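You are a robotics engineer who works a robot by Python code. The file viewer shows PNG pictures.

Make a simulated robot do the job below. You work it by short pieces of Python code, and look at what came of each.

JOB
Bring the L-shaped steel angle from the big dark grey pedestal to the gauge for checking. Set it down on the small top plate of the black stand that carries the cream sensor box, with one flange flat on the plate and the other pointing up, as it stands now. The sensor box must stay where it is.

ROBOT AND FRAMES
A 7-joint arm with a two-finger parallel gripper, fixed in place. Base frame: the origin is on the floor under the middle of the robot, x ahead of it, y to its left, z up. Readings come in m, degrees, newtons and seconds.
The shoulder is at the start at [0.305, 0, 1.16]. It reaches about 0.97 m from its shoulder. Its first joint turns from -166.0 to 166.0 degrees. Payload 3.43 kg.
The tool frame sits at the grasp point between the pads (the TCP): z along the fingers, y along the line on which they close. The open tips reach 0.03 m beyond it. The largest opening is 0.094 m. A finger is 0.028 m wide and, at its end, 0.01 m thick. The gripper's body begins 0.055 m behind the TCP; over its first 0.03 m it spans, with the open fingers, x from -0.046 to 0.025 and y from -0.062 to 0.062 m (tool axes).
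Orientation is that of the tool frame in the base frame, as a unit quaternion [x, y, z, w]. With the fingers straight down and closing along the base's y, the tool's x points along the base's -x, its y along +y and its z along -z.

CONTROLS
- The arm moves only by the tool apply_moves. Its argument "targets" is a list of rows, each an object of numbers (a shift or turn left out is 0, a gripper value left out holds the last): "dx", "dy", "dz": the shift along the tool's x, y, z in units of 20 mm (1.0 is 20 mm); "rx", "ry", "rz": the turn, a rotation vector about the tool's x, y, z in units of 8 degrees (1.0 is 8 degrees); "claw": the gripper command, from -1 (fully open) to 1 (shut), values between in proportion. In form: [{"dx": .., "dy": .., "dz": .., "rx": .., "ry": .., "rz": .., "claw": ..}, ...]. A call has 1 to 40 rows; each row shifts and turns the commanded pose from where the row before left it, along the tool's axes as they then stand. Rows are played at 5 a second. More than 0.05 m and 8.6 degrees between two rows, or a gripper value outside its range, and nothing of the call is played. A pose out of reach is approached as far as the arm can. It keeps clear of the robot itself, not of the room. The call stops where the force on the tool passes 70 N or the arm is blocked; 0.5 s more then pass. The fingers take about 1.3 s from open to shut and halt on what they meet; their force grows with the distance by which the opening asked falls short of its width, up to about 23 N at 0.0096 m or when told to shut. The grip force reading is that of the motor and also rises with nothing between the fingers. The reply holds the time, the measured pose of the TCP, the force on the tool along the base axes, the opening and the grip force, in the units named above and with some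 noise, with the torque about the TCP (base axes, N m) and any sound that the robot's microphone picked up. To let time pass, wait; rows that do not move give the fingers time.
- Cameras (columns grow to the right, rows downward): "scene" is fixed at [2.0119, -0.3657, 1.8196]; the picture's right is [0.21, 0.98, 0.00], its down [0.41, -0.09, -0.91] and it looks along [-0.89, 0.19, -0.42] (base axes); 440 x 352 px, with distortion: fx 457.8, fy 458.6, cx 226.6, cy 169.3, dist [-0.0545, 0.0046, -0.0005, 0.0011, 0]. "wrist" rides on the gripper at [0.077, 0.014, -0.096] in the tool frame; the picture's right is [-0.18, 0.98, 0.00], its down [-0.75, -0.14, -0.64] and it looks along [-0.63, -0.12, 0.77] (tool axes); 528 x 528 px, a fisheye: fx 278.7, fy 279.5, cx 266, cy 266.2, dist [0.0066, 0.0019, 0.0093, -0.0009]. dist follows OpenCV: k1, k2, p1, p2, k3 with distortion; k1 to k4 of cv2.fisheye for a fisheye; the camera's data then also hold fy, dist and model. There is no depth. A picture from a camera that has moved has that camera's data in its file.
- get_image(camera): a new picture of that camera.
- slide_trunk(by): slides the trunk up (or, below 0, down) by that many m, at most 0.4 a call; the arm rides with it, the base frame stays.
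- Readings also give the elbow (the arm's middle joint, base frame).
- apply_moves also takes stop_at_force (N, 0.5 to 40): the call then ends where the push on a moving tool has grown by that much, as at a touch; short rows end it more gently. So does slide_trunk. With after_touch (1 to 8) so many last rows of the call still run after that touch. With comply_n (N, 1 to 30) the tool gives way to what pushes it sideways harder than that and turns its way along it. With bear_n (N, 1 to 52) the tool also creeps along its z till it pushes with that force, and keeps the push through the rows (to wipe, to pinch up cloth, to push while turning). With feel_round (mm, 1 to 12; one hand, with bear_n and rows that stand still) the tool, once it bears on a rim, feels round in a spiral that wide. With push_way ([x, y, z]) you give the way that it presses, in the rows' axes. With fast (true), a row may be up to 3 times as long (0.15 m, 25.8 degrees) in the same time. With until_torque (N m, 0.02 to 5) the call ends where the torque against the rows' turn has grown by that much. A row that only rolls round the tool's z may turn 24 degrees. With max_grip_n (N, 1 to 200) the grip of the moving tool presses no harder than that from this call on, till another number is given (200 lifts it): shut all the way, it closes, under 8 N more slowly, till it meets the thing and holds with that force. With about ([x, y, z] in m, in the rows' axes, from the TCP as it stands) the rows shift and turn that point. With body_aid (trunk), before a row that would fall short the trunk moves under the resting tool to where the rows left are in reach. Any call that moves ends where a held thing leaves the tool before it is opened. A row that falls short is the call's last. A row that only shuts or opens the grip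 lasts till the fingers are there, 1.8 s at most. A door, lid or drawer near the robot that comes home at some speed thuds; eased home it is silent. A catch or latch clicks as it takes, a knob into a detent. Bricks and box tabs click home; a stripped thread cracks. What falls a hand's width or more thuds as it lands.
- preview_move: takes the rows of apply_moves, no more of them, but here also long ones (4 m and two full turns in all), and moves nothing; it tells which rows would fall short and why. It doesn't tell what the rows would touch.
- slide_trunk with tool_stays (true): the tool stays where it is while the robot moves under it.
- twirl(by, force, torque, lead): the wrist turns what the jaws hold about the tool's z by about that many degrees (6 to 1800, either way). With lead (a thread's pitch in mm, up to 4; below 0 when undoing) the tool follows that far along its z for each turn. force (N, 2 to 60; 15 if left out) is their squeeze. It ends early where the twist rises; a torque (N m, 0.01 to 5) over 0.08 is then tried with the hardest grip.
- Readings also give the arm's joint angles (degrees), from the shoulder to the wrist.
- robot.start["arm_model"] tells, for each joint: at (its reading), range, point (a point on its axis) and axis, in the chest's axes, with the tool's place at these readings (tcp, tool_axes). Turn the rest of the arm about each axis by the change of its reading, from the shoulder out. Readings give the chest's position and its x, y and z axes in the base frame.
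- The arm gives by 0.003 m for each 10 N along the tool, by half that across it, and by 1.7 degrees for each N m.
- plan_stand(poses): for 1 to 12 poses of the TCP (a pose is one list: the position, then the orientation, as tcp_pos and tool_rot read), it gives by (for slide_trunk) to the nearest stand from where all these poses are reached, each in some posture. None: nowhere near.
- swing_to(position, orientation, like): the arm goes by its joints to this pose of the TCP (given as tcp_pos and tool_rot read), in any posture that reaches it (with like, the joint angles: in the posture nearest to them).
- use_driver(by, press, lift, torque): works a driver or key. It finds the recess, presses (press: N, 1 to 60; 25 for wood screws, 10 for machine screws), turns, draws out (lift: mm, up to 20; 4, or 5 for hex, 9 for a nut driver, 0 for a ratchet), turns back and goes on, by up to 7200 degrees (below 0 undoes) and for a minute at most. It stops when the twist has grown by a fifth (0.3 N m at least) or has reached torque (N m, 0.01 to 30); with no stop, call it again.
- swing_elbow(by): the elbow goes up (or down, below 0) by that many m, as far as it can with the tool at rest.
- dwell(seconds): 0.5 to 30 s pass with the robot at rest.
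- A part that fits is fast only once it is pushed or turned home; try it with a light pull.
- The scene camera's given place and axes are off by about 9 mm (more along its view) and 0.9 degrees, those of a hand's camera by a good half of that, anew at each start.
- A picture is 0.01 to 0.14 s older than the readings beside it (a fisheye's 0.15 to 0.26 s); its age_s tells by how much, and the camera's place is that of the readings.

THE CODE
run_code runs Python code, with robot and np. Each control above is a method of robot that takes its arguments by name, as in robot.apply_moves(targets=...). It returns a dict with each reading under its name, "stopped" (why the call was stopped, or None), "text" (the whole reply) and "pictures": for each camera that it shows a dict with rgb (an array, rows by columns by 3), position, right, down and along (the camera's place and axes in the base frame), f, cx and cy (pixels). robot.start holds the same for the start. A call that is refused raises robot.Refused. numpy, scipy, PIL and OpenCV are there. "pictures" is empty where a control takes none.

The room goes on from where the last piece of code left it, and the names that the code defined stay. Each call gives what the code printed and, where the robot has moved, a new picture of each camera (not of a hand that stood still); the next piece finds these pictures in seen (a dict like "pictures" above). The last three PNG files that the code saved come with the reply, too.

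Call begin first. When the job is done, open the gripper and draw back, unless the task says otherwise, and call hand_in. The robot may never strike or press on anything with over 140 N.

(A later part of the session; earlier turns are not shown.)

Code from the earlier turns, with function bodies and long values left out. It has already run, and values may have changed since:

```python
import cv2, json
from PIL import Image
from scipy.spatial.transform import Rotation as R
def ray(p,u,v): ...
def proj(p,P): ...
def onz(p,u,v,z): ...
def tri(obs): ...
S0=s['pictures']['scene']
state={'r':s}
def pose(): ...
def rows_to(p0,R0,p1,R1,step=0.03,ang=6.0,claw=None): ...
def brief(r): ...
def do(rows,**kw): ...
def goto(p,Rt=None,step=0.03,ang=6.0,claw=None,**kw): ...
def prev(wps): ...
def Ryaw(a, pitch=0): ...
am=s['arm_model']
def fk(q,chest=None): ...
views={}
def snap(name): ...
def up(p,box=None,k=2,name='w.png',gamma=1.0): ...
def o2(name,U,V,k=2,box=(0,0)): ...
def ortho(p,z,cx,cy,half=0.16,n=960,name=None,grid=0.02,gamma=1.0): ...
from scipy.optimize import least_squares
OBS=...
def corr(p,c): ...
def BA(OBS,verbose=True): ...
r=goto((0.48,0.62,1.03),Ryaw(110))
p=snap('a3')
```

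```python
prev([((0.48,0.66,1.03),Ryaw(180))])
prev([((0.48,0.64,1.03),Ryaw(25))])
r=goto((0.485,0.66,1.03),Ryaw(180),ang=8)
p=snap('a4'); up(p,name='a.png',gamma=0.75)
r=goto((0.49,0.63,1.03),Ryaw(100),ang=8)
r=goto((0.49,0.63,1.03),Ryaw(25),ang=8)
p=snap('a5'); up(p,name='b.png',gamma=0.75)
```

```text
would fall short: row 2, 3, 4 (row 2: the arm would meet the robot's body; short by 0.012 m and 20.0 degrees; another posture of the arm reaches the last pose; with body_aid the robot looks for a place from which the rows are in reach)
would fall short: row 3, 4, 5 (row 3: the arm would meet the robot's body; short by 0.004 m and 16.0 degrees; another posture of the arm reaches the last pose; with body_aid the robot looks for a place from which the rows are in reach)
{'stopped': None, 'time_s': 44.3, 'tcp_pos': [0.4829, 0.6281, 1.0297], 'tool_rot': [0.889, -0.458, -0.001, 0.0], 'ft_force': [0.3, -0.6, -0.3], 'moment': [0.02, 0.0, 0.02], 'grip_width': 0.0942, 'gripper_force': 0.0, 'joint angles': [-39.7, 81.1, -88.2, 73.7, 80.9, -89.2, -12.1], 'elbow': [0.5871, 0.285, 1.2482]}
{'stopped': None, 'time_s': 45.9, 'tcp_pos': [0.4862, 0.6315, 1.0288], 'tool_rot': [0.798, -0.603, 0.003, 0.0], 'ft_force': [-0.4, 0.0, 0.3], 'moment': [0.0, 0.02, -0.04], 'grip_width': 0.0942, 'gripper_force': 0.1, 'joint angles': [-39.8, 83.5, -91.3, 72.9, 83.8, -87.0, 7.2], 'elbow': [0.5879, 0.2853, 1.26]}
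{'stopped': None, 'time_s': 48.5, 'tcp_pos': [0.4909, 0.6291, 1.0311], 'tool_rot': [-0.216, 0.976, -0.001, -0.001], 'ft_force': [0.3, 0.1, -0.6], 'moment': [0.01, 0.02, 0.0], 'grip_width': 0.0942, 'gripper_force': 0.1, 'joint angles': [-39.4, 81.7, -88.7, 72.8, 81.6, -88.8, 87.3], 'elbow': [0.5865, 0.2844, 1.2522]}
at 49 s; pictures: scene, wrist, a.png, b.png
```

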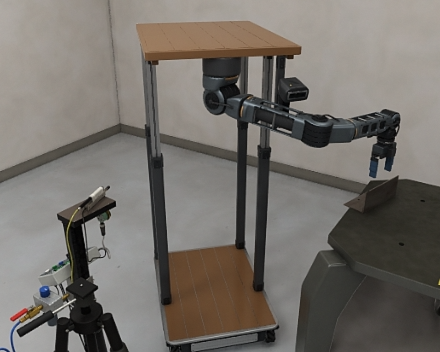

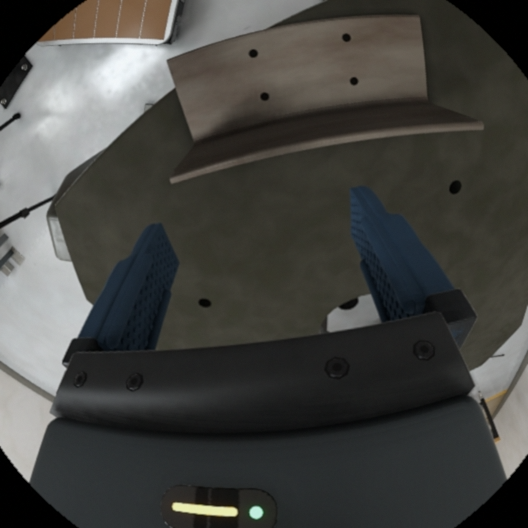

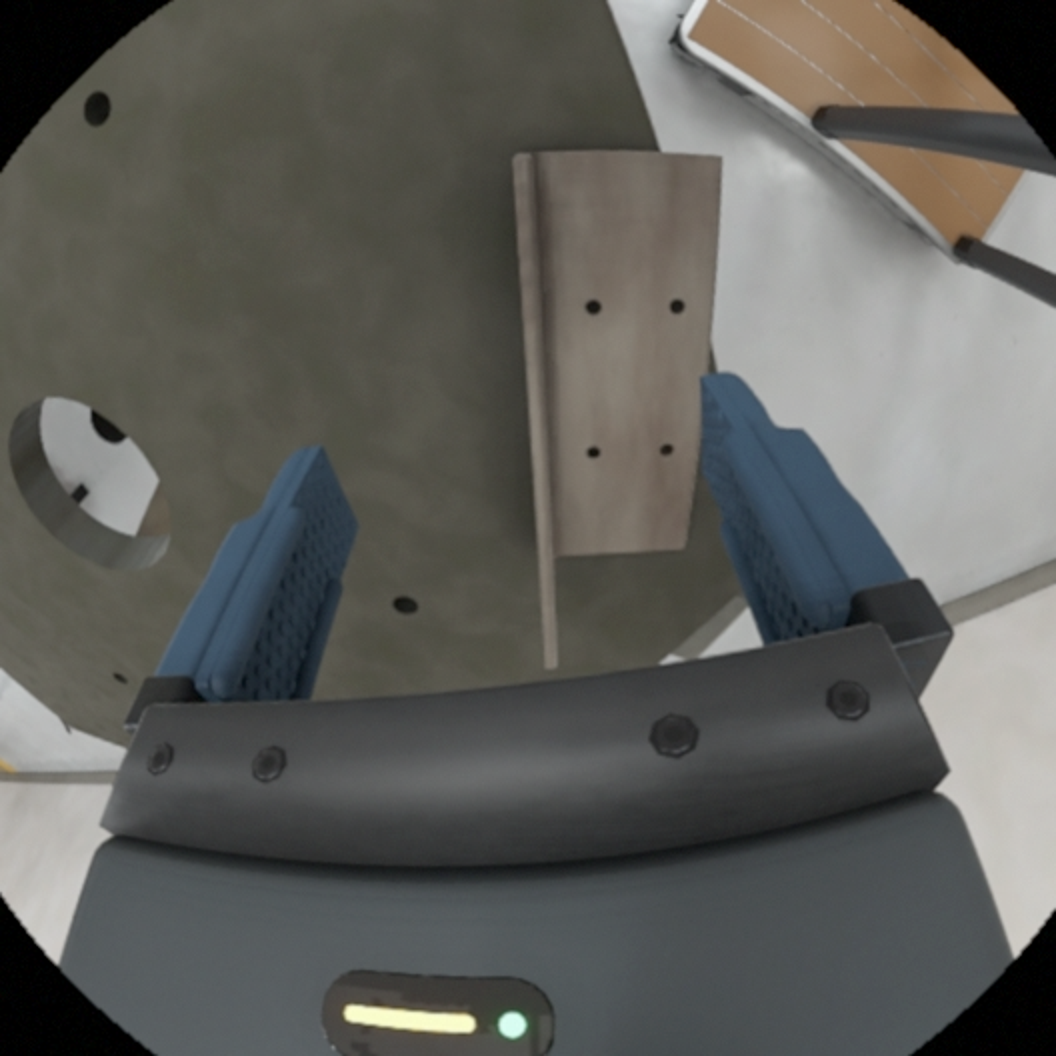

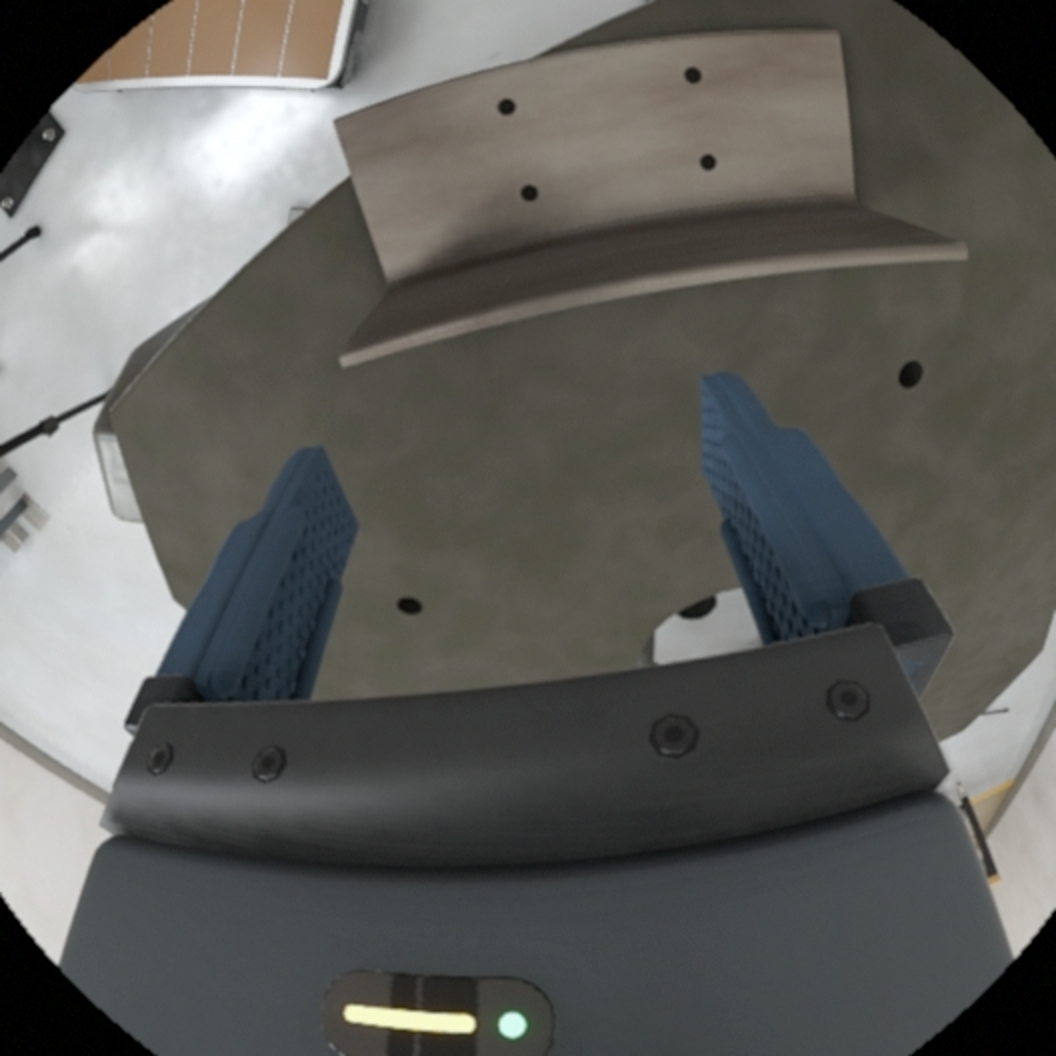

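```python
OBS.update({
'h1':{'a1':(964,325),'a2':(861,325),'a3':(672,280),'a4':(677,306),'a5':(507,106)},
'h2':{'a1':(942,370),'a2':(818,376),'a3':(590,302),'a4':(593,307),'a5':(529,193)},
'h3':{'a1':(1021,358),'a2':(928,400),'a4':(666,450),'a5':(693,75)},
'h4':{'a1':(1000,397),'a2':(888,443),'a3':(630,442),'a4':(593,452),'a5':(708,162)},
'toeN':{'a1':(902,265),'a2':(794,215),'a3':(672,120),'a4':(722,156),'a5':(334,120)},
'toeF':{'a2':(987,435),'a4':(686,548),'a5':(838,31)},
'topN':{'a1':(922,436),'a3':(453,193),'a4':(521,156),'a5':(341,361)},
'topF':{'a2':(963,599),'a3':(629,662),'a4':(551,668),'a5':(966,251)},
'ph1':{'w0':(958,269),'a1':(684,561),'a2':(413,538),'a3':(83,242),'a4':(97,109),'a5':(409,605)},
'ph2':{'a1':(995,527),'a3':(488,625),'a4':(405,605),'a5':(910,374)},
})
OBS['f1']['a1']=(189,217); OBS['f2']['a1']=(57,131) if False else OBS['f2'].get('a1',None)
OBS['f2']={k:v for k,v in OBS['f2'].items() if v}
OBS['f1'].pop('a1')
mount,cams,P=BA(OBS)
for a,b in [('toeN','toeF'),('topN','topF'),('toeN','topN'),('toeF','topF'),('h1','h2'),('h1','h3'),('h2','h4')]: print(a,b,np.linalg.norm((P[a]-P[b])[:2]),(P[b]-P[a])[2],np.degrees(np.arctan2(*(P[b]-P[a])[[1,0]])))
ortho(cams['a4'],P['h1'][2],0.42,0.63,name='a.png',gamma=0.7);ortho(cams['a4'],P['topN'][2],0.42,0.63,name='b.png',gamma=0.7);
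```

```text
mount [0.2518 0.3441 0.6195] [0.0032 0.0014 0.0042] cost 28.931503526077844
A [ 0.3817 -0.4426  0.9454] {'s2': (-0.7, -0.1), 's3': (-0.1, -0.0), 's4': (-0.1, 0.2), 's6': (-0.0, -0.5)}
B [ 0.3061 -0.5086  0.9445] {'s2': (-0.1, -0.2), 's3': (-0.1, -0.8), 's4': (0.1, 0.4), 's5': (-0.1, 0.1), 's6': (0.6, 0.2)}
C [ 0.4375 -0.6574  0.9445] {'s1': (-0.3, 0.1), 's2': (0.1, 0.3), 's3': (0.5, -0.3), 's4': (-0.0, -0.4), 's5': (-0.4, 0.2), 's6': (-0.2, 0.1)}
D [ 0.514  -0.5917  0.9425] {'s4': (0.2, 0.4), 's5': (-0.6, -0.1), 's6': (-0.6, 0.2)}
tip [ 0.279  -0.4642  0.9617] {'s1': (0.0, 0.2), 's2': (0.4, -1.1), 's3': (-0.4, 0.1), 's5': (-0.0, -0.2)}
tail [ 0.4853 -0.5748  0.9796] {'s1': (0.6, -0.3), 's2': (0.0, 0.6), 's3': (-0.3, 0.1), 's4': (0.1, -0.3), 's5': (0.4, 0.2), 's6': (0.1, -0.0)}
b1 [ 0.4588 -0.4507  0.0179] {'w0': (0.0, -0.4), 's1': (-0.1, 0.1), 's2': (0.0, 0.1), 's3': (0.2, 0.2), 's6': (-0.0, -0.0)}
b2 [ 0.6123 -0.6058  0.0202] {'w0': (0.0, -0.3), 's1': (-0.0, 0.1), 's2': (-0.0, -0.2), 's3': (0.3, 0.2), 's6': (0.2, 0.1)}
f1 [ 0.6877 -0.5172  0.0085] {'w0': (-0.1, -0.1), 's1': (-0.1, -0.2), 's2': (-0.1, 0.0), 's3': (0.1, 0.1), 's6': (0.2, -0.1)}
f2 [ 1.1047 -0.3028  0.0125] {'w0': (-0.0, 0.2), 's1': (0.2, 0.1), 's2': (-0.0, -0.4), 's3': (-0.4, 0.1)}
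f3 [ 1.0808 -0.7727  0.0072] {'w0': (0.0, 0.5), 's2': (-0.3, 0.2), 's3': (-0.0, -0.1), 's5': (0.2, 0.0)}
green [ 0.3983 -0.7134  0.6843] {'s4': (-0.0, 0.3), 's5': (0.2, -0.2)}
h1 [0.4023 0.6009 0.837 ] {'a1': (-0.3, -0.2), 'a2': (0.0, 0.0), 'a3': (0.0, 0.2), 'a4': (0.2, 0.1), 'a5': (-0.1, 0.2)}
h2 [0.4425 0.6216 0.8379] {'a1': (0.0, -0.1), 'a2': (-0.2, 0.0), 'a3': (-0.1, 0.3), 'a4': (0.3, -0.1), 'a5': (-0.0, -0.0)}
h3 [0.3605 0.681  0.8372] {'a1': (0.0, -0.3), 'a2': (-0.2, 0.2), 'a4': (0.3, -0.0), 'a5': (0.1, 0.2)}
h4 [0.4003 0.702  0.8365] {'a1': (-0.3, 0.1), 'a2': (-0.3, 0.1), 'a3': (0.1, 0.2), 'a4': (0.3, 0.1), 'a5': (-0.1, 0.0)}
toeN [0.4213 0.5182 0.8321] {'a1': (1.1, 0.3), 'a2': (0.4, -0.3), 'a3': (-0.6, -0.5), 'a4': (-0.4, -0.5), 'a5': (0.4, -0.7)}
toeF [0.3025 0.7445 0.8346] {'a2': (-0.2, 0.3), 'a4': (-0.5, 0.1), 'a5': (-0.1, -0.7)}
topN [0.5089 0.5646 0.9334] {'a1': (0.0, -0.5), 'a3': (0.4, -0.7), 'a4': (-0.3, 1.0), 'a5': (-0.1, 0.6)}
topF [0.3899 0.7913 0.93  ] {'a2': (0.4, -0.2), 'a3': (0.3, -0.0), 'a4': (-0.3, -0.2), 'a5': (0.1, 0.2)}
ph1 [0.7483 0.6013 0.8309] {'w0': (-0.1, 0.0), 'a1': (0.2, 0.1), 'a2': (0.0, -0.0), 'a3': (0.0, 0.1), 'a4': (0.0, -0.5), 'a5': (0.4, 0.1)}
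ph2 [0.4659 0.8872 0.8283] {'a1': (-0.3, 0.4), 'a3': (0.2, 0.2), 'a4': (0.1, -0.1), 'a5': (-0.1, -0.1)}
toeN toeF 0.25554454528553694 0.0025013122514704333 117.71529804249312
topN topF 0.25601825471382483 -0.003390273593004811 117.68904027946351
toeN topN 0.09903599995068593 0.10132092934367731 27.876419600957288
toeF topF 0.09915579055076496 0.09542934349920207 28.149939703742206
h1 h2 0.04518508618711074 0.0009190869378433719 27.237598772546956
h1 h3 0.09035324249982968 0.00023009078876568 117.5892946776834
h2 h4 0.09077259814266063 -0.0013704402159822049 117.71551241219782
at 49 s; pictures: a.png, b.png
```

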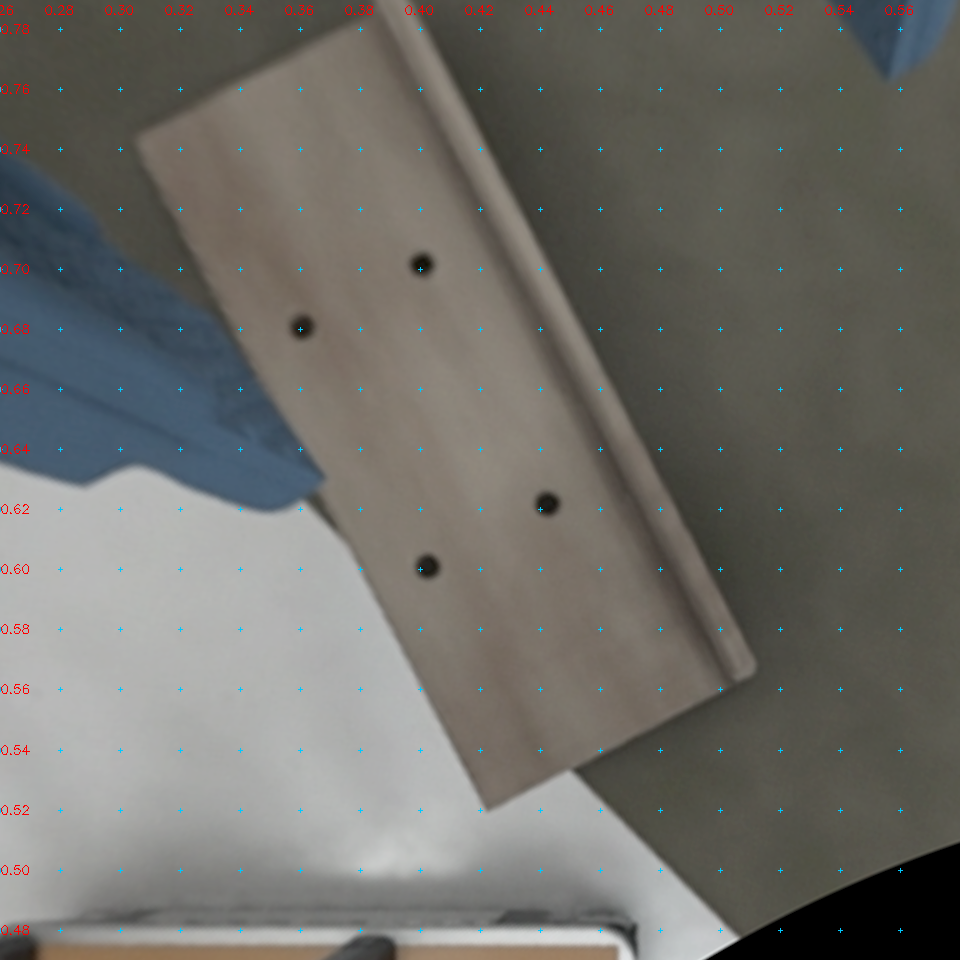

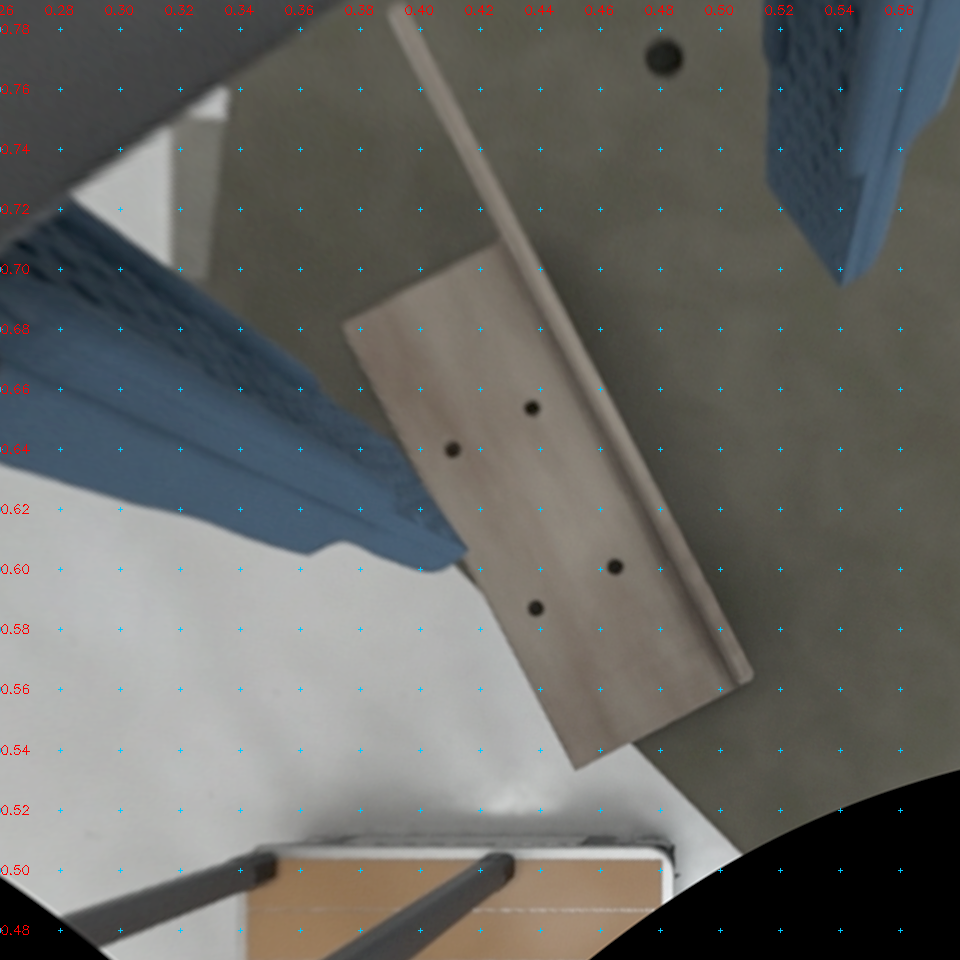

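```python
S1=robot.get_image(camera='scene')['pictures']['scene']
imgs=[]
im0=cv2.resize(S0['rgb'][70:180,240:330],None,fx=6,fy=6,interpolation=cv2.INTER_CUBIC)
im1=cv2.resize(S1['rgb'][40:150,240:330],None,fx=6,fy=6,interpolation=cv2.INTER_CUBIC)
Image.fromarray((255*(np.hstack([im0,im1])/255.)**0.7).astype(np.uint8)).save('a.png')
G=(P['topN']+P['topF'])/2; print(G)
for yaw in (-62.3,117.7):
  for z in (0.90,1.0):
    print(yaw,z,robot.plan_stand(poses=[[G[0],G[1],z]+list(Ryaw(yaw).as_quat())])['text'])
```

```text
[0.4494 0.6779 0.9317]
-62.3 0.9 by: -0.2
-62.3 1.0 by: -0.1
117.7 0.9 by: -0.2
117.7 1.0 by: -0.1
at 49 s; pictures: scene, wrist, a.png
```

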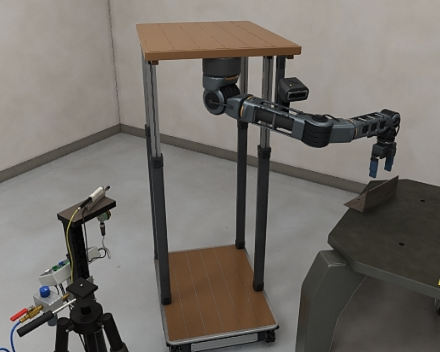

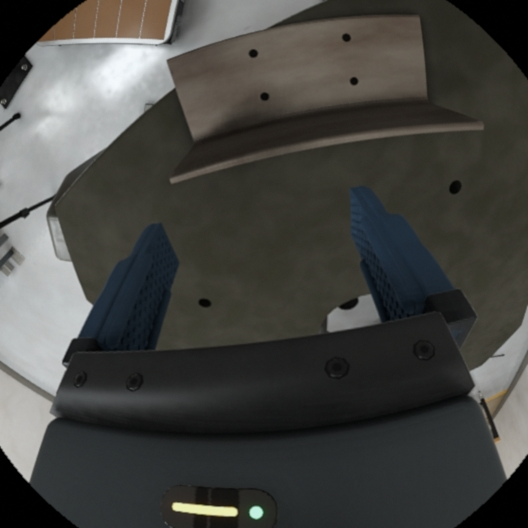

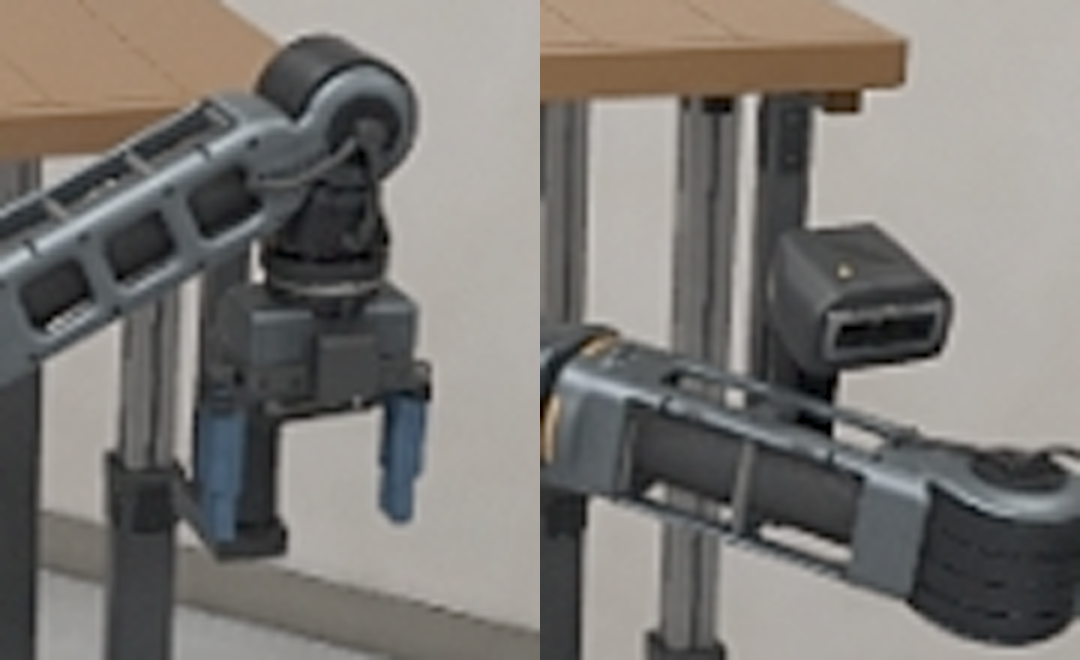

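```python
Sb=dict(S0); Sb['position']=S0['position']-np.array([0.0016,0,0.15])
print('face',tri([(S0,294,133),(Sb,297.5,94.5)]))
print('bracket',tri([(S0,281,161),(Sb,283,125)]))
print('roof corner',tri([(S0,297.5,85.5),(Sb,300.5,46.5)]))
rng=np.array(am['range'])
def ik_all(p,Rt,chest,n=60,seed=0):
    rs=np.random.RandomState(seed); out=[]
    for i in range(n):
        q0=rs.uniform(rng[:,0],rng[:,1])
        def res(q):
            t,M,_=fk(q,chest); return np.concatenate([(t-p)*10,R.from_matrix(M@Rt.as_matrix().T).as_rotvec()])
        so=least_squares(res,q0,bounds=(rng[:,0],rng[:,1]),x_scale=30,max_nfev=60)
        if so.cost<1e-6: out.append(so.x)
    return out
def segd(a,b,c,d):
    t=np.linspace(0,1,30)[:,None]; A=a+(b-a)*t; B=c+(d-c)*t
    return np.linalg.norm(A[:,None]-B[None],axis=2).min()
```

```text
face (array([0.4795, 0.229 , 1.2107]), [array([0.4, 0. ]), array([-0.4, -0.1])])
bracket (array([0.4499, 0.192 , 1.0858]), [array([-0., -0.]), array([ 0.1, -0. ])])
roof corner (array([0.3614, 0.2755, 1.3607]), [array([ 0.2, -0. ]), array([-0.2, -0. ])])
at 49 s; pictures: none, as the robot has not moved
```

```python
import time
t0=time.time()
def ik(p,Rt,chest,q0,extra=None):
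    def res(q):
        t,M,pts=fk(q,chest); e=[(t-p)*10,R.from_matrix(M@Rt.as_matrix().T).as_rotvec()]
        if extra: e.append(extra(q,pts))
        return np.concatenate(e)
    so=least_squares(res,np.clip(q0,rng[:,0]+.01,rng[:,1]-.01),bounds=(rng[:,0],rng[:,1]),x_scale=30,max_nfev=40)
    return so.x,so.cost
for zc in (1.11,):
  ch=np.array([0.308,0,zc])
  for yaw in (117.7,-62.3):
    for j3 in range(-140,141,20):
        sg=1 if j3<0 else -1
        q,c=ik(np.array([G[0],G[1],0.9]),Ryaw(yaw),ch,[-60 if sg>0 else -90,90,j3,50,80*sg,-80,0 if yaw>0 else 150],lambda q,pts:[(q[2]-j3)*0.01])
        if c<1e-6: print(zc,yaw,q.round(0),(fk(q,ch)[2][3]-[0,0,zc]).round(3))
print(time.time()-t0)
for by in (0,):
  for z in (0.9,0.95,1.0,1.05,1.1,1.15,1.2):
    print(z,[robot.plan_stand(poses=[[G[0],G[1],z]+list(Ryaw(yaw).as_quat())])['text'] for yaw in (-62.3,117.7)])
```

```text
1.11 117.7 [ -60.  112. -140.   62.  139.  -64.  -19.] [0.476 0.345 0.127]
1.11 117.7 [ -53.  105. -120.   62.  119.  -72.  -11.] [0.515 0.336 0.086]
1.11 117.7 [ -50.   95. -100.   62.   99.  -84.   -7.] [0.537 0.331 0.029]
1.11 117.7 [-50.  84. -80.  62.  80. -96.  -7.] [ 0.537  0.331 -0.034]
1.11 117.7 [ -53.   74.  -60.   62.   61. -107.  -11.] [ 0.514  0.335 -0.091]
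1.11 117.7 [-103.   74.   60.   62.  -60. -107.  -68.] [ 0.252  0.39  -0.091]
1.11 117.7 [-106.   84.   80.   62.  -80.  -96.  -72.] [ 0.229  0.396 -0.035]
1.11 117.7 [-107.   95.  100.   62.  -99.  -84.  -72.] [0.229 0.396 0.029]
1.11 117.7 [-103.  105.  120.   62. -118.  -72.  -68.] [0.251 0.392 0.086]
1.11 117.7 [ -96.  112.  140.   62. -138.  -64.  -61.] [0.29  0.384 0.127]
1.11 -62.3 [ -60.  112. -140.   62.  139.  -64.  161.] [0.476 0.345 0.127]
1.11 -62.3 [ -53.  105. -120.   62.  119.  -72.  169.] [0.515 0.336 0.086]
1.11 -62.3 [ -53.   74.  -60.   62.   61. -107.  169.] [ 0.514  0.335 -0.091]
1.11 -62.3 [-103.   74.   60.   62.  -60. -107.  112.] [ 0.252  0.39  -0.091]
1.11 -62.3 [-106.   84.   80.   62.  -80.  -96.  108.] [ 0.229  0.396 -0.035]
1.11 -62.3 [-106.   95.  100.   62.  -99.  -84.  108.] [0.229 0.396 0.029]
1.11 -62.3 [-103.  105.  120.   62. -118.  -72.  112.] [0.251 0.392 0.085]
1.11 -62.3 [ -96.  112.  140.   62. -138.  -64.  119.] [0.29  0.384 0.127]
1.0568864345550537
0.9 ['by: -0.2', 'by: -0.2']
0.95 ['by: -0.1', 'by: -0.1']
1.0 ['by: -0.1', 'by: -0.1']
1.05 ['by: 0.0', 'by: 0.0']
1.1 ['by: 0.0', 'by: 0.0']
1.15 ['by: 0.0', 'by: 0.0']
1.2 ['by: 0.0', 'by: 0.0']
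at 49 s; pictures: scene, wrist
```

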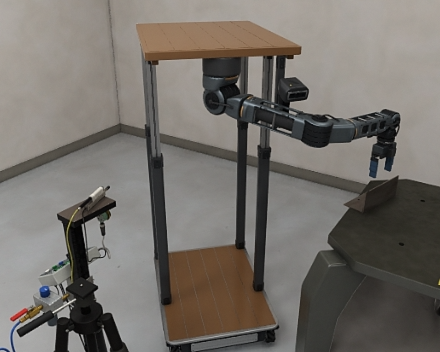

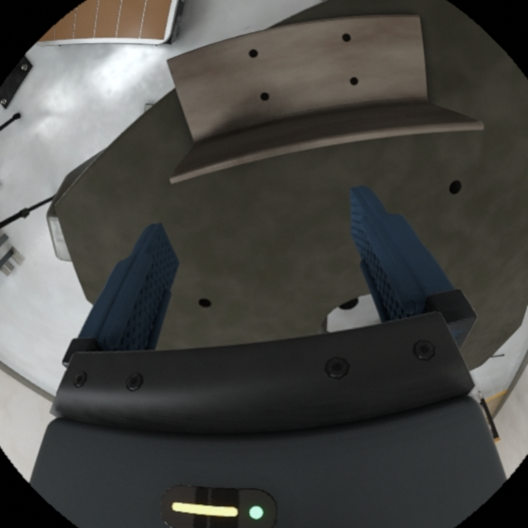

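```python
uA=np.array([np.cos(np.radians(117.7)),np.sin(np.radians(117.7)),0])
def Rlean(yaw,lean,wristdir):
    # tool down at this yaw; wrist leaned by 'lean' degrees toward azimuth wristdir
    ax=np.array([-np.sin(np.radians(wristdir)),np.cos(np.radians(wristdir)),0])
    return R.from_rotvec(ax*np.radians(lean))*Ryaw(yaw)
for lean in (10,15,20):
  for zc in (1.11,1.21):
    ch=np.array([0.308,0,zc])
    for yaw in (-62.3,):
      for j3 in range(-120,-39,20):
        q,c=ik(np.array([G[0],G[1],0.9]),Rlean(yaw,lean,-62.3),ch,[-50,90,j3,50,80,-80,0 if yaw>0 else 150],lambda q,pts:[(q[2]-j3)*0.01])
        e=(fk(q,ch)[2][3]-ch)
        if c<1e-6: print(lean,zc,yaw,q.round(0),e.round(3),round(np.degrees(np.arctan2(e[1],e[0]))))
for lean in (5,10,15,20):
    for yaw in (-62.3,117.7):
        print(lean,yaw,[robot.plan_stand(poses=[[G[0],G[1],z]+list(Rlean(yaw,lean,-62.3).as_quat())])['text'] for z in (0.9,0.95,1.0)])
```

```text
10 1.11 -62.3 [ -48.  107. -120.   71.  120.  -59.  170.] [0.235 0.313 0.101] 53
10 1.11 -62.3 [ -48.   71.  -60.   71.   62. -100.  171.] [ 0.233  0.31  -0.111] 53
10 1.11 -62.3 [ -56.   63.  -40.   71.   44. -110.  163.] [ 0.188  0.321 -0.157] 60
10 1.21 -62.3 [ -49.   97. -120.   68.  111.  -55.  172.] [0.239 0.324 0.029] 54
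10 1.21 -62.3 [-49.  62. -60.  68.  54. -94. 167.] [ 0.215  0.297 -0.168] 54
10 1.21 -62.3 [ -56.   55.  -40.   68.   38. -102.  159.] [ 0.171  0.301 -0.207] 60
15 1.11 -62.3 [ -45.  108. -120.   74.  120.  -53.  171.] [0.247 0.301 0.106] 51
15 1.11 -62.3 [-45.  69. -60.  74.  63. -96. 172.] [ 0.244  0.297 -0.121] 51
15 1.11 -62.3 [ -54.   61.  -40.   74.   46. -106.  164.] [ 0.196  0.309 -0.169] 58
15 1.21 -62.3 [-46.  60. -60.  72.  55. -90. 167.] [ 0.224  0.283 -0.18 ] 52
15 1.21 -62.3 [-54.  53. -40.  72.  39. -99. 159.] [ 0.177  0.288 -0.22 ] 58
20 1.11 -62.3 [ -43.  108. -120.   78.  120.  -47.  171.] [0.259 0.29  0.109] 48
20 1.11 -62.3 [-43.  68. -60.  78.  63. -92. 172.] [ 0.253  0.285 -0.132] 48
20 1.11 -62.3 [ -52.   59.  -40.   78.   47. -103.  164.] [ 0.202  0.298 -0.182] 56
20 1.21 -62.3 [-44.  59. -60.  75.  55. -87. 167.] [ 0.231  0.269 -0.192] 49
20 1.21 -62.3 [-52.  50. -40.  75.  41. -95. 159.] [ 0.182  0.275 -0.232] 57
5 -62.3 ['by: -0.2', 'by: -0.1', 'by: -0.1']
5 117.7 ['by: -0.2', 'by: -0.1', 'by: -0.1']
10 -62.3 ['by: -0.2', 'by: -0.1', 'by: -0.1']
10 117.7 ['by: -0.2', 'by: -0.1', 'by: -0.1']
15 -62.3 ['by: -0.2', 'by: -0.1', 'by: -0.1']
15 117.7 ['by: -0.2', 'by: -0.1', 'by: -0.1']
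20 -62.3 ['by: -0.2', 'by: -0.1', 'by: -0.1']
20 117.7 ['by: -0.2', 'by: -0.1', 'by: -0.1']
at 49 s; pictures: scene, wrist
```

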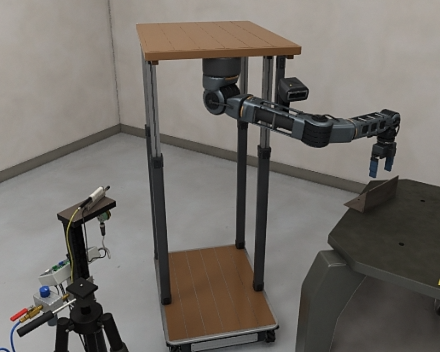

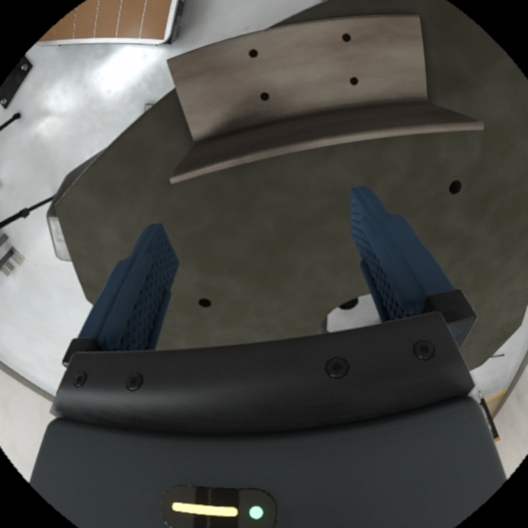

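```python
r=goto((0.52,0.60,1.02),Ryaw(25))
r=robot.slide_trunk(by=-0.10,tool_stays=True); state['r']=r; brief(r)
def tryall(z=1.0):
  for yaw in (-62.3,117.7):
    for lean in (0,10,15,20):
        p0,R0=pose()
        Rt=Rlean(yaw,lean,-62.3)
        rows=rows_to(p0,R0,p0,Rt,0.03,8)+rows_to(p0,Rt,(G[0],G[1],z),Rt,0.02,8)
        print(yaw,lean,len(rows),robot.preview_move(targets=rows)['text'][:150])
tryall()
r=robot.swing_elbow(by=0.12); state['r']=r; brief(r)
tryall()
```

```text
{'stopped': None, 'time_s': 49.8, 'tcp_pos': [0.5174, 0.6003, 1.0193], 'tool_rot': [-0.217, 0.976, 0.003, 0.0], 'ft_force': [0.3, 0.2, -1.1], 'moment': [0.02, -0.01, -0.01], 'grip_width': 0.0942, 'gripper_force': 0.3, 'joint angles': [-33.5, 80.2, -89.3, 78.3, 80.0, -88.3, 86.8], 'elbow': [0.6165, 0.2515, 1.2413]}
{'stopped': None, 'time_s': 51.5, 'tcp_pos': [0.5186, 0.5998, 1.0197], 'tool_rot': [-0.217, 0.976, 0.003, 0.001], 'ft_force': [0.1, 0.2, 0.2], 'moment': [0.01, 0.02, -0.01], 'grip_width': 0.0942, 'gripper_force': 0.1, 'joint angles': [-33.3, 85.5, -86.4, 79.7, 84.7, -92.3, 87.6], 'elbow': [0.62, 0.253, 1.2127]}
-62.3 0 17 would fall short: row 12, 13, 14, 15, 16, 17 (row 12: the arm would meet the robot's body; short by 0.005 m and 0.0 degrees; another posture of the ar
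-62.3 10 17 would fall short: row 14, 15, 16, 17 (row 14: the arm would meet the robot's body; short by 0.013 m and 0.0 degrees; another posture of the arm reache
-62.3 15 18 would fall short: row 16, 17, 18 (row 16: the arm would meet the robot's body; short by 0.015 m and 0.0 degrees; another posture of the arm reaches th
-62.3 20 18 would fall short: row 17, 18 (row 17: the arm would meet the robot's body; short by 0.015 m and 0.0 degrees; another posture of the arm reaches the la
117.7 0 18 would fall short: row 15, 16, 17, 18 (row 15: the arm would meet the robot's body; short by 0.009 m and 0.0 degrees; another posture of the arm reache
117.7 10 18 would fall short: row 17, 18 (row 17: the arm would meet the robot's body; short by 0.005 m and 0.0 degrees; another posture of the arm reaches the la
117.7 15 18 would fall short: row 18 (row 18: the arm would meet the robot's body; short by 0.005 m and 0.0 degrees; another posture of the arm reaches the last p
117.7 20 18 every row is in reach
{'stopped': None, 'time_s': 52.0, 'tcp_pos': [0.5186, 0.5998, 1.0195], 'tool_rot': [-0.217, 0.976, 0.003, 0.001], 'ft_force': [0.1, 1.0, -0.1], 'moment': [0.0, -0.02, -0.02], 'grip_width': 0.0942, 'gripper_force': 0.0, 'joint angles': [-33.3, 85.5, -86.4, 79.6, 84.7, -92.3, 87.6], 'elbow': [0.62, 0.253, 1.2127]}
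-62.3 0 17 would fall short: row 12, 13, 14, 15, 16, 17 (row 12: the arm would meet the robot's body; short by 0.005 m and 0.0 degrees; another posture of the ar
-62.3 10 17 would fall short: row 14, 15, 16, 17 (row 14: the arm would meet the robot's body; short by 0.013 m and 0.0 degrees; another posture of the arm reache
-62.3 15 18 would fall short: row 16, 17, 18 (row 16: the arm would meet the robot's body; short by 0.015 m and 0.0 degrees; another posture of the arm reaches th
-62.3 20 18 would fall short: row 17, 18 (row 17: the arm would meet the robot's body; short by 0.015 m and 0.0 degrees; another posture of the arm reaches the la
117.7 0 18 would fall short: row 15, 16, 17, 18 (row 15: the arm would meet the robot's body; short by 0.009 m and 0.0 degrees; another posture of the arm reache
117.7 10 18 would fall short: row 17, 18 (row 17: the arm would meet the robot's body; short by 0.005 m and 0.0 degrees; another posture of the arm reaches the la
117.7 15 18 would fall short: row 18 (row 18: the arm would meet the robot's body; short by 0.005 m and 0.0 degrees; another posture of the arm reaches the last p
117.7 20 18 every row is in reach
at 52 s; pictures: scene, wrist
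```

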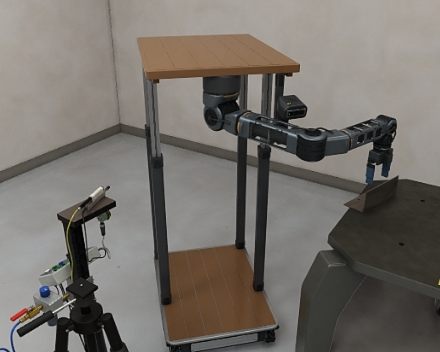

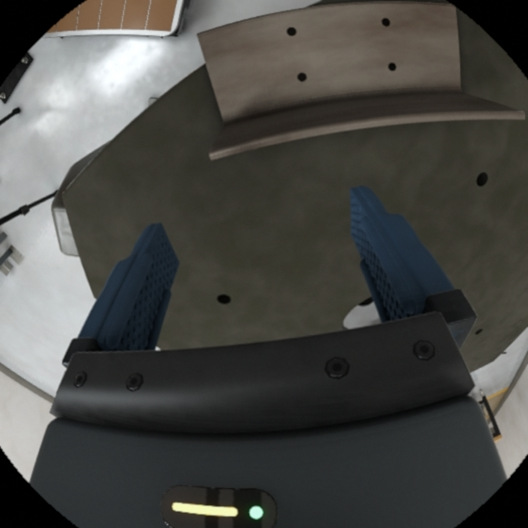

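```python
r=robot.slide_trunk(by=0.10,tool_stays=True); state['r']=r; brief(r)
r=goto((0.53,0.585,1.01),Rlean(-30,10,-62.3),ang=8)
r=robot.swing_elbow(by=-0.2); state['r']=r; brief(r)
def tryall(z=1.0,yaws=(-62.3,),leans=(0,10,15,20,25)):
  for yaw in yaws:
    for lean in leans:
        p0,R0=pose()
        Rt=Rlean(yaw,lean,-62.3)
        rows=rows_to(p0,R0,(G[0],G[1],z),Rt,0.03,8)
        print(yaw,lean,len(rows),robot.preview_move(targets=rows)['text'][:130])
tryall()
```

```text
{'stopped': None, 'time_s': 54.2, 'tcp_pos': [0.5195, 0.5996, 1.019], 'tool_rot': [-0.217, 0.976, 0.003, 0.0], 'ft_force': [-0.3, 0.0, -0.5], 'moment': [0.01, 0.0, -0.03], 'grip_width': 0.0942, 'gripper_force': 0.1, 'joint angles': [-33.8, 77.9, -91.3, 76.8, 78.3, -85.7, 86.2], 'elbow': [0.6111, 0.2507, 1.2607]}
{'stopped': None, 'time_s': 56.8, 'tcp_pos': [0.528, 0.5852, 1.0117], 'tool_rot': [0.258, 0.962, 0.064, -0.058], 'ft_force': [0.8, 0.5, 0.5], 'moment': [0.03, 0.02, -0.01], 'grip_width': 0.0942, 'gripper_force': 0.1, 'joint angles': [-26.3, 71.7, -86.9, 84.4, 72.8, -81.3, 139.9], 'elbow': [0.63, 0.2038, 1.2177]}
{'stopped': None, 'time_s': 59.1, 'tcp_pos': [0.528, 0.5851, 1.0115], 'tool_rot': [0.258, 0.962, 0.064, -0.061], 'ft_force': [-0.1, 0.6, 0.0], 'moment': [-0.03, 0.04, 0.04], 'grip_width': 0.0942, 'gripper_force': 0.0, 'joint angles': [-58.7, 39.1, -12.1, 84.4, 17.0, -115.1, 106.9], 'elbow': [0.4445, 0.2437, 1.0553]}
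-62.3 0 5 would fall short: row 4, 5 (row 4: the arm would meet the robot's body; short by 0.008 m and 2.0 degrees; another posture of the a
-62.3 10 5 every row is in reach
-62.3 15 5 every row is in reach
-62.3 20 5 every row is in reach
-62.3 25 5 every row is in reach
at 59 s; pictures: scene, wrist
```

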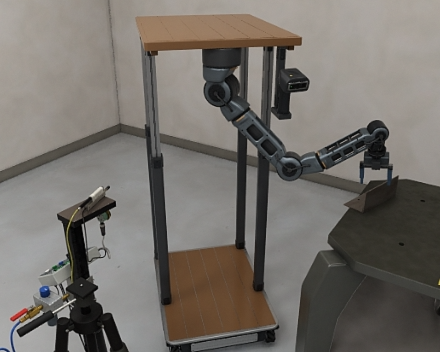

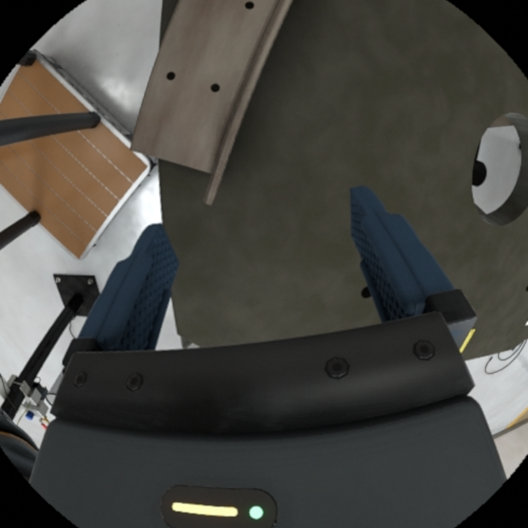

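```python
def goto(p,Rt=None,step=0.03,ang=6.0,claw=None,check=True,**kw):
    p0,R0=pose()
    if Rt is None: Rt=R0
    rows=rows_to(p0,R0,p,Rt,step,ang,claw)
    assert len(rows)<=40
    if check:
        t=robot.preview_move(targets=rows)['text']
        if 'every row is in reach' not in t:
            print('NOT MOVED:',t); return None
    r=do(rows,**kw)
    if r['stopped']: print(r['text'])
    p1,R1=pose(); print('  err mm',((p1-p)*1000).round(1),'deg',np.degrees((R1*Rt.inv()).as_rotvec()).round(2))
    return r
r=goto(np.array([G[0],G[1],1.0]),Rlean(-62.3,10,-62.3),ang=8)
r=robot.swing_elbow(by=-0.08); state['r']=r; brief(r)
p=snap('a6'); up(p,gamma=0.75)
tryall(1.0,leans=(0,3,6))
tryall(0.97,leans=(0,3,6))
```

```text
{'stopped': None, 'time_s': 60.5, 'tcp_pos': [0.4494, 0.6777, 0.998], 'tool_rot': [0.517, 0.852, 0.045, -0.071], 'ft_force': [0.8, -1.5, -0.6], 'moment': [0.01, -0.03, 0.0], 'grip_width': 0.0942, 'gripper_force': 0.1, 'joint angles': [-73.2, 47.2, -5.9, 66.3, 10.6, -105.4, 143.4], 'elbow': [0.3954, 0.3089, 1.1005]}
  err mm [-0.  -0.2 -2. ] deg [-0.23 -0.33 -0.22]
{'stopped': None, 'time_s': 60.9, 'tcp_pos': [0.4491, 0.6777, 0.9981], 'tool_rot': [0.515, 0.853, 0.046, -0.071], 'ft_force': [-0.6, 0.3, 0.4], 'moment': [-0.02, 0.0, 0.0], 'grip_width': 0.0942, 'gripper_force': 0.0, 'joint angles': [-73.2, 47.1, -5.9, 66.4, 10.7, -105.4, 143.3], 'elbow': [0.3933, 0.3089, 1.096]}
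-62.3 0 2 would fall short: row 1, 2 (row 1: the arm would meet the robot's body; short by 0.001 m and 5.0 degrees; another posture of the a
-62.3 3 1 would fall short: row 1 (row 1: the arm would meet the robot's body; short by 0.002 m and 6.0 degrees; another posture of the arm 
-62.3 6 1 would fall short: row 1 (row 1: the arm would meet the robot's body; short by 0.002 m and 4.0 degrees; another posture of the arm 
-62.3 0 2 would fall short: row 1, 2 (row 1: the arm would meet the robot's body; short by 0.012 m and 4.0 degrees; another posture of the a
-62.3 3 1 would fall short: row 1 (row 1: the arm would meet the robot's body; short by 0.026 m and 6.0 degrees; another posture of the arm 
-62.3 6 1 would fall short: row 1 (row 1: the arm would meet the robot's body; short by 0.018 m and 2.0 degrees; another posture of the arm
at 61 s; pictures: scene, wrist, w.png
```

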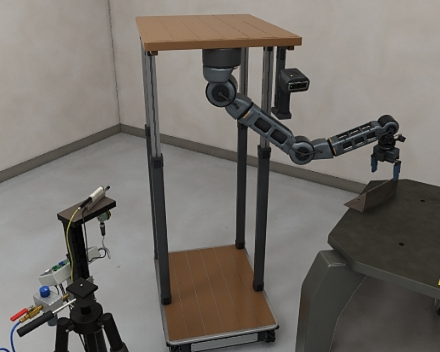

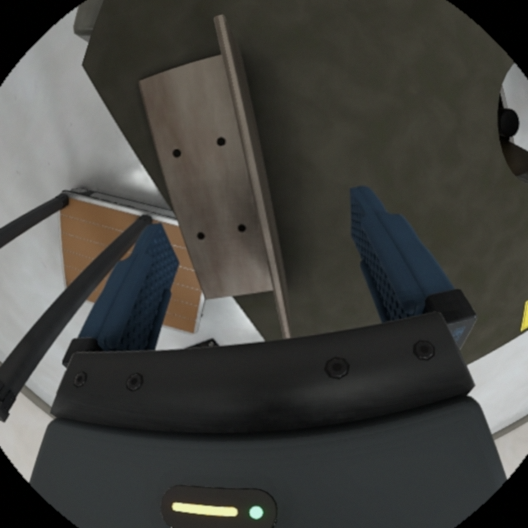

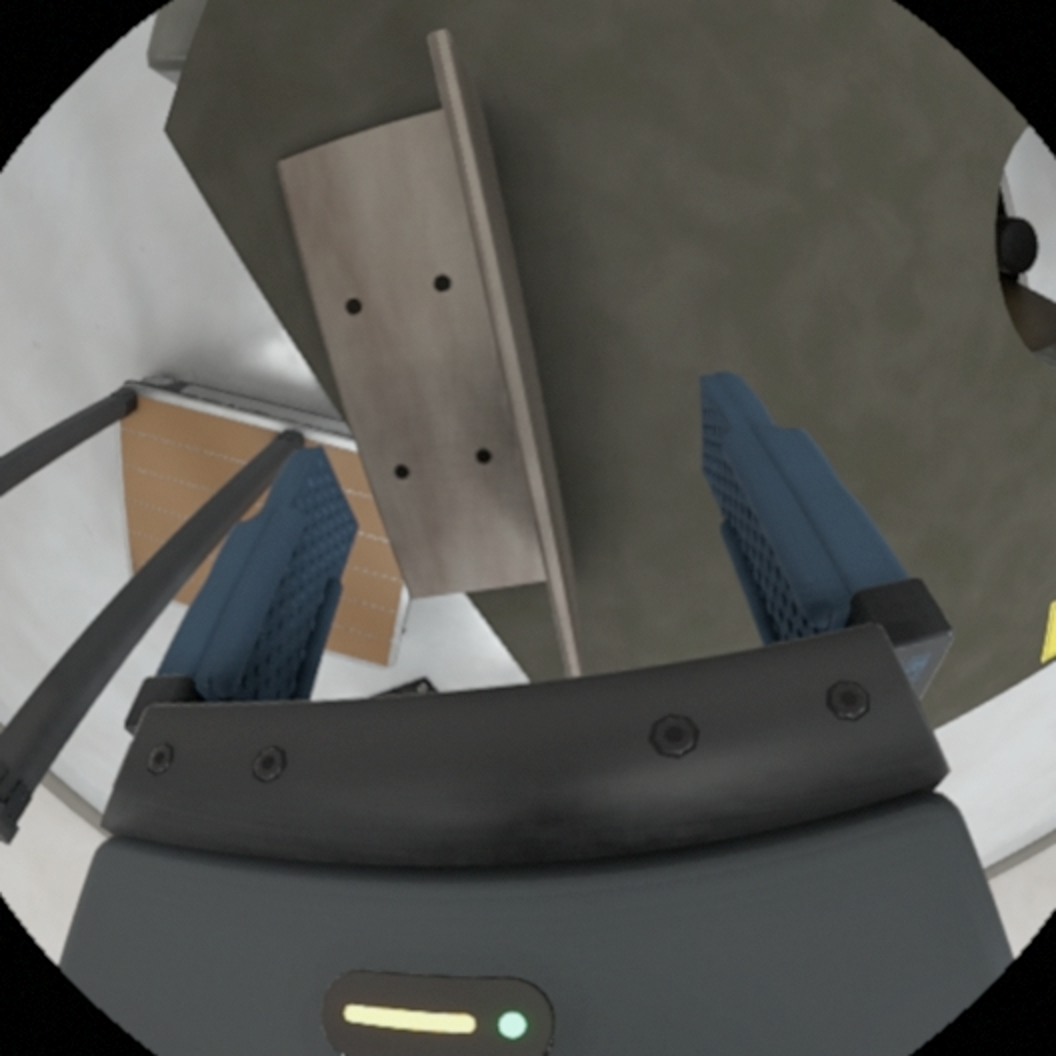

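```python
OBS['h1']['a6']=(402,472);OBS['h2']['a6']=(484,456);OBS['h3']['a6']=(353,306);OBS['h4']['a6']=(442,283)
OBS['toeF']['a6']=(278,162);OBS['toeN']['a6']=(413,597);OBS['topF']['a6']=(437,32)
mount,cams,P=BA(OBS,verbose=False)
print(np.degrees(mount[:3]),mount[3:])
for k in ['h1','h2','h3','h4','toeN','toeF','topN','topF','A','B','C','D']: print(k,P[k],np.round(proj(cams['a6'],P[k])[0]*2+.5-OBS[k]['a6'],1) if 'a6' in OBS[k] else '')
up(views['s5'],(170,110,470,290),4,'a.png',0.8)
up(views['s4'],(200,20,400,300),4,'b.png',0.8)
up(views['s6'],(140,30,400,250),4,'c.png',0.8)
```

```text
[0.2598 0.3609 0.5814] [0.0034 0.0013 0.0041]
h1 [0.402  0.6005 0.8375] [ 0.1 -0.1]
h2 [0.442  0.6214 0.8376] [0.  0.6]
h3 [0.3599 0.6805 0.8375] [0.9 0.2]
h4 [0.3997 0.7014 0.8369] [0.5 0.1]
toeN [0.4215 0.5179 0.8333] [-1.9 -1. ]
toeF [0.3025 0.7439 0.8348] [-0.8 -0.1]
topN [0.5085 0.5644 0.9336] 
topF [0.3898 0.7891 0.9315] [ 0.4 -0.2]
A [ 0.3817 -0.4424  0.945 ] 
B [ 0.306  -0.5086  0.9442] 
C [ 0.4377 -0.6575  0.9442] 
D [ 0.5143 -0.5917  0.9423]
at 61 s; pictures: a.png, b.png, c.png
```

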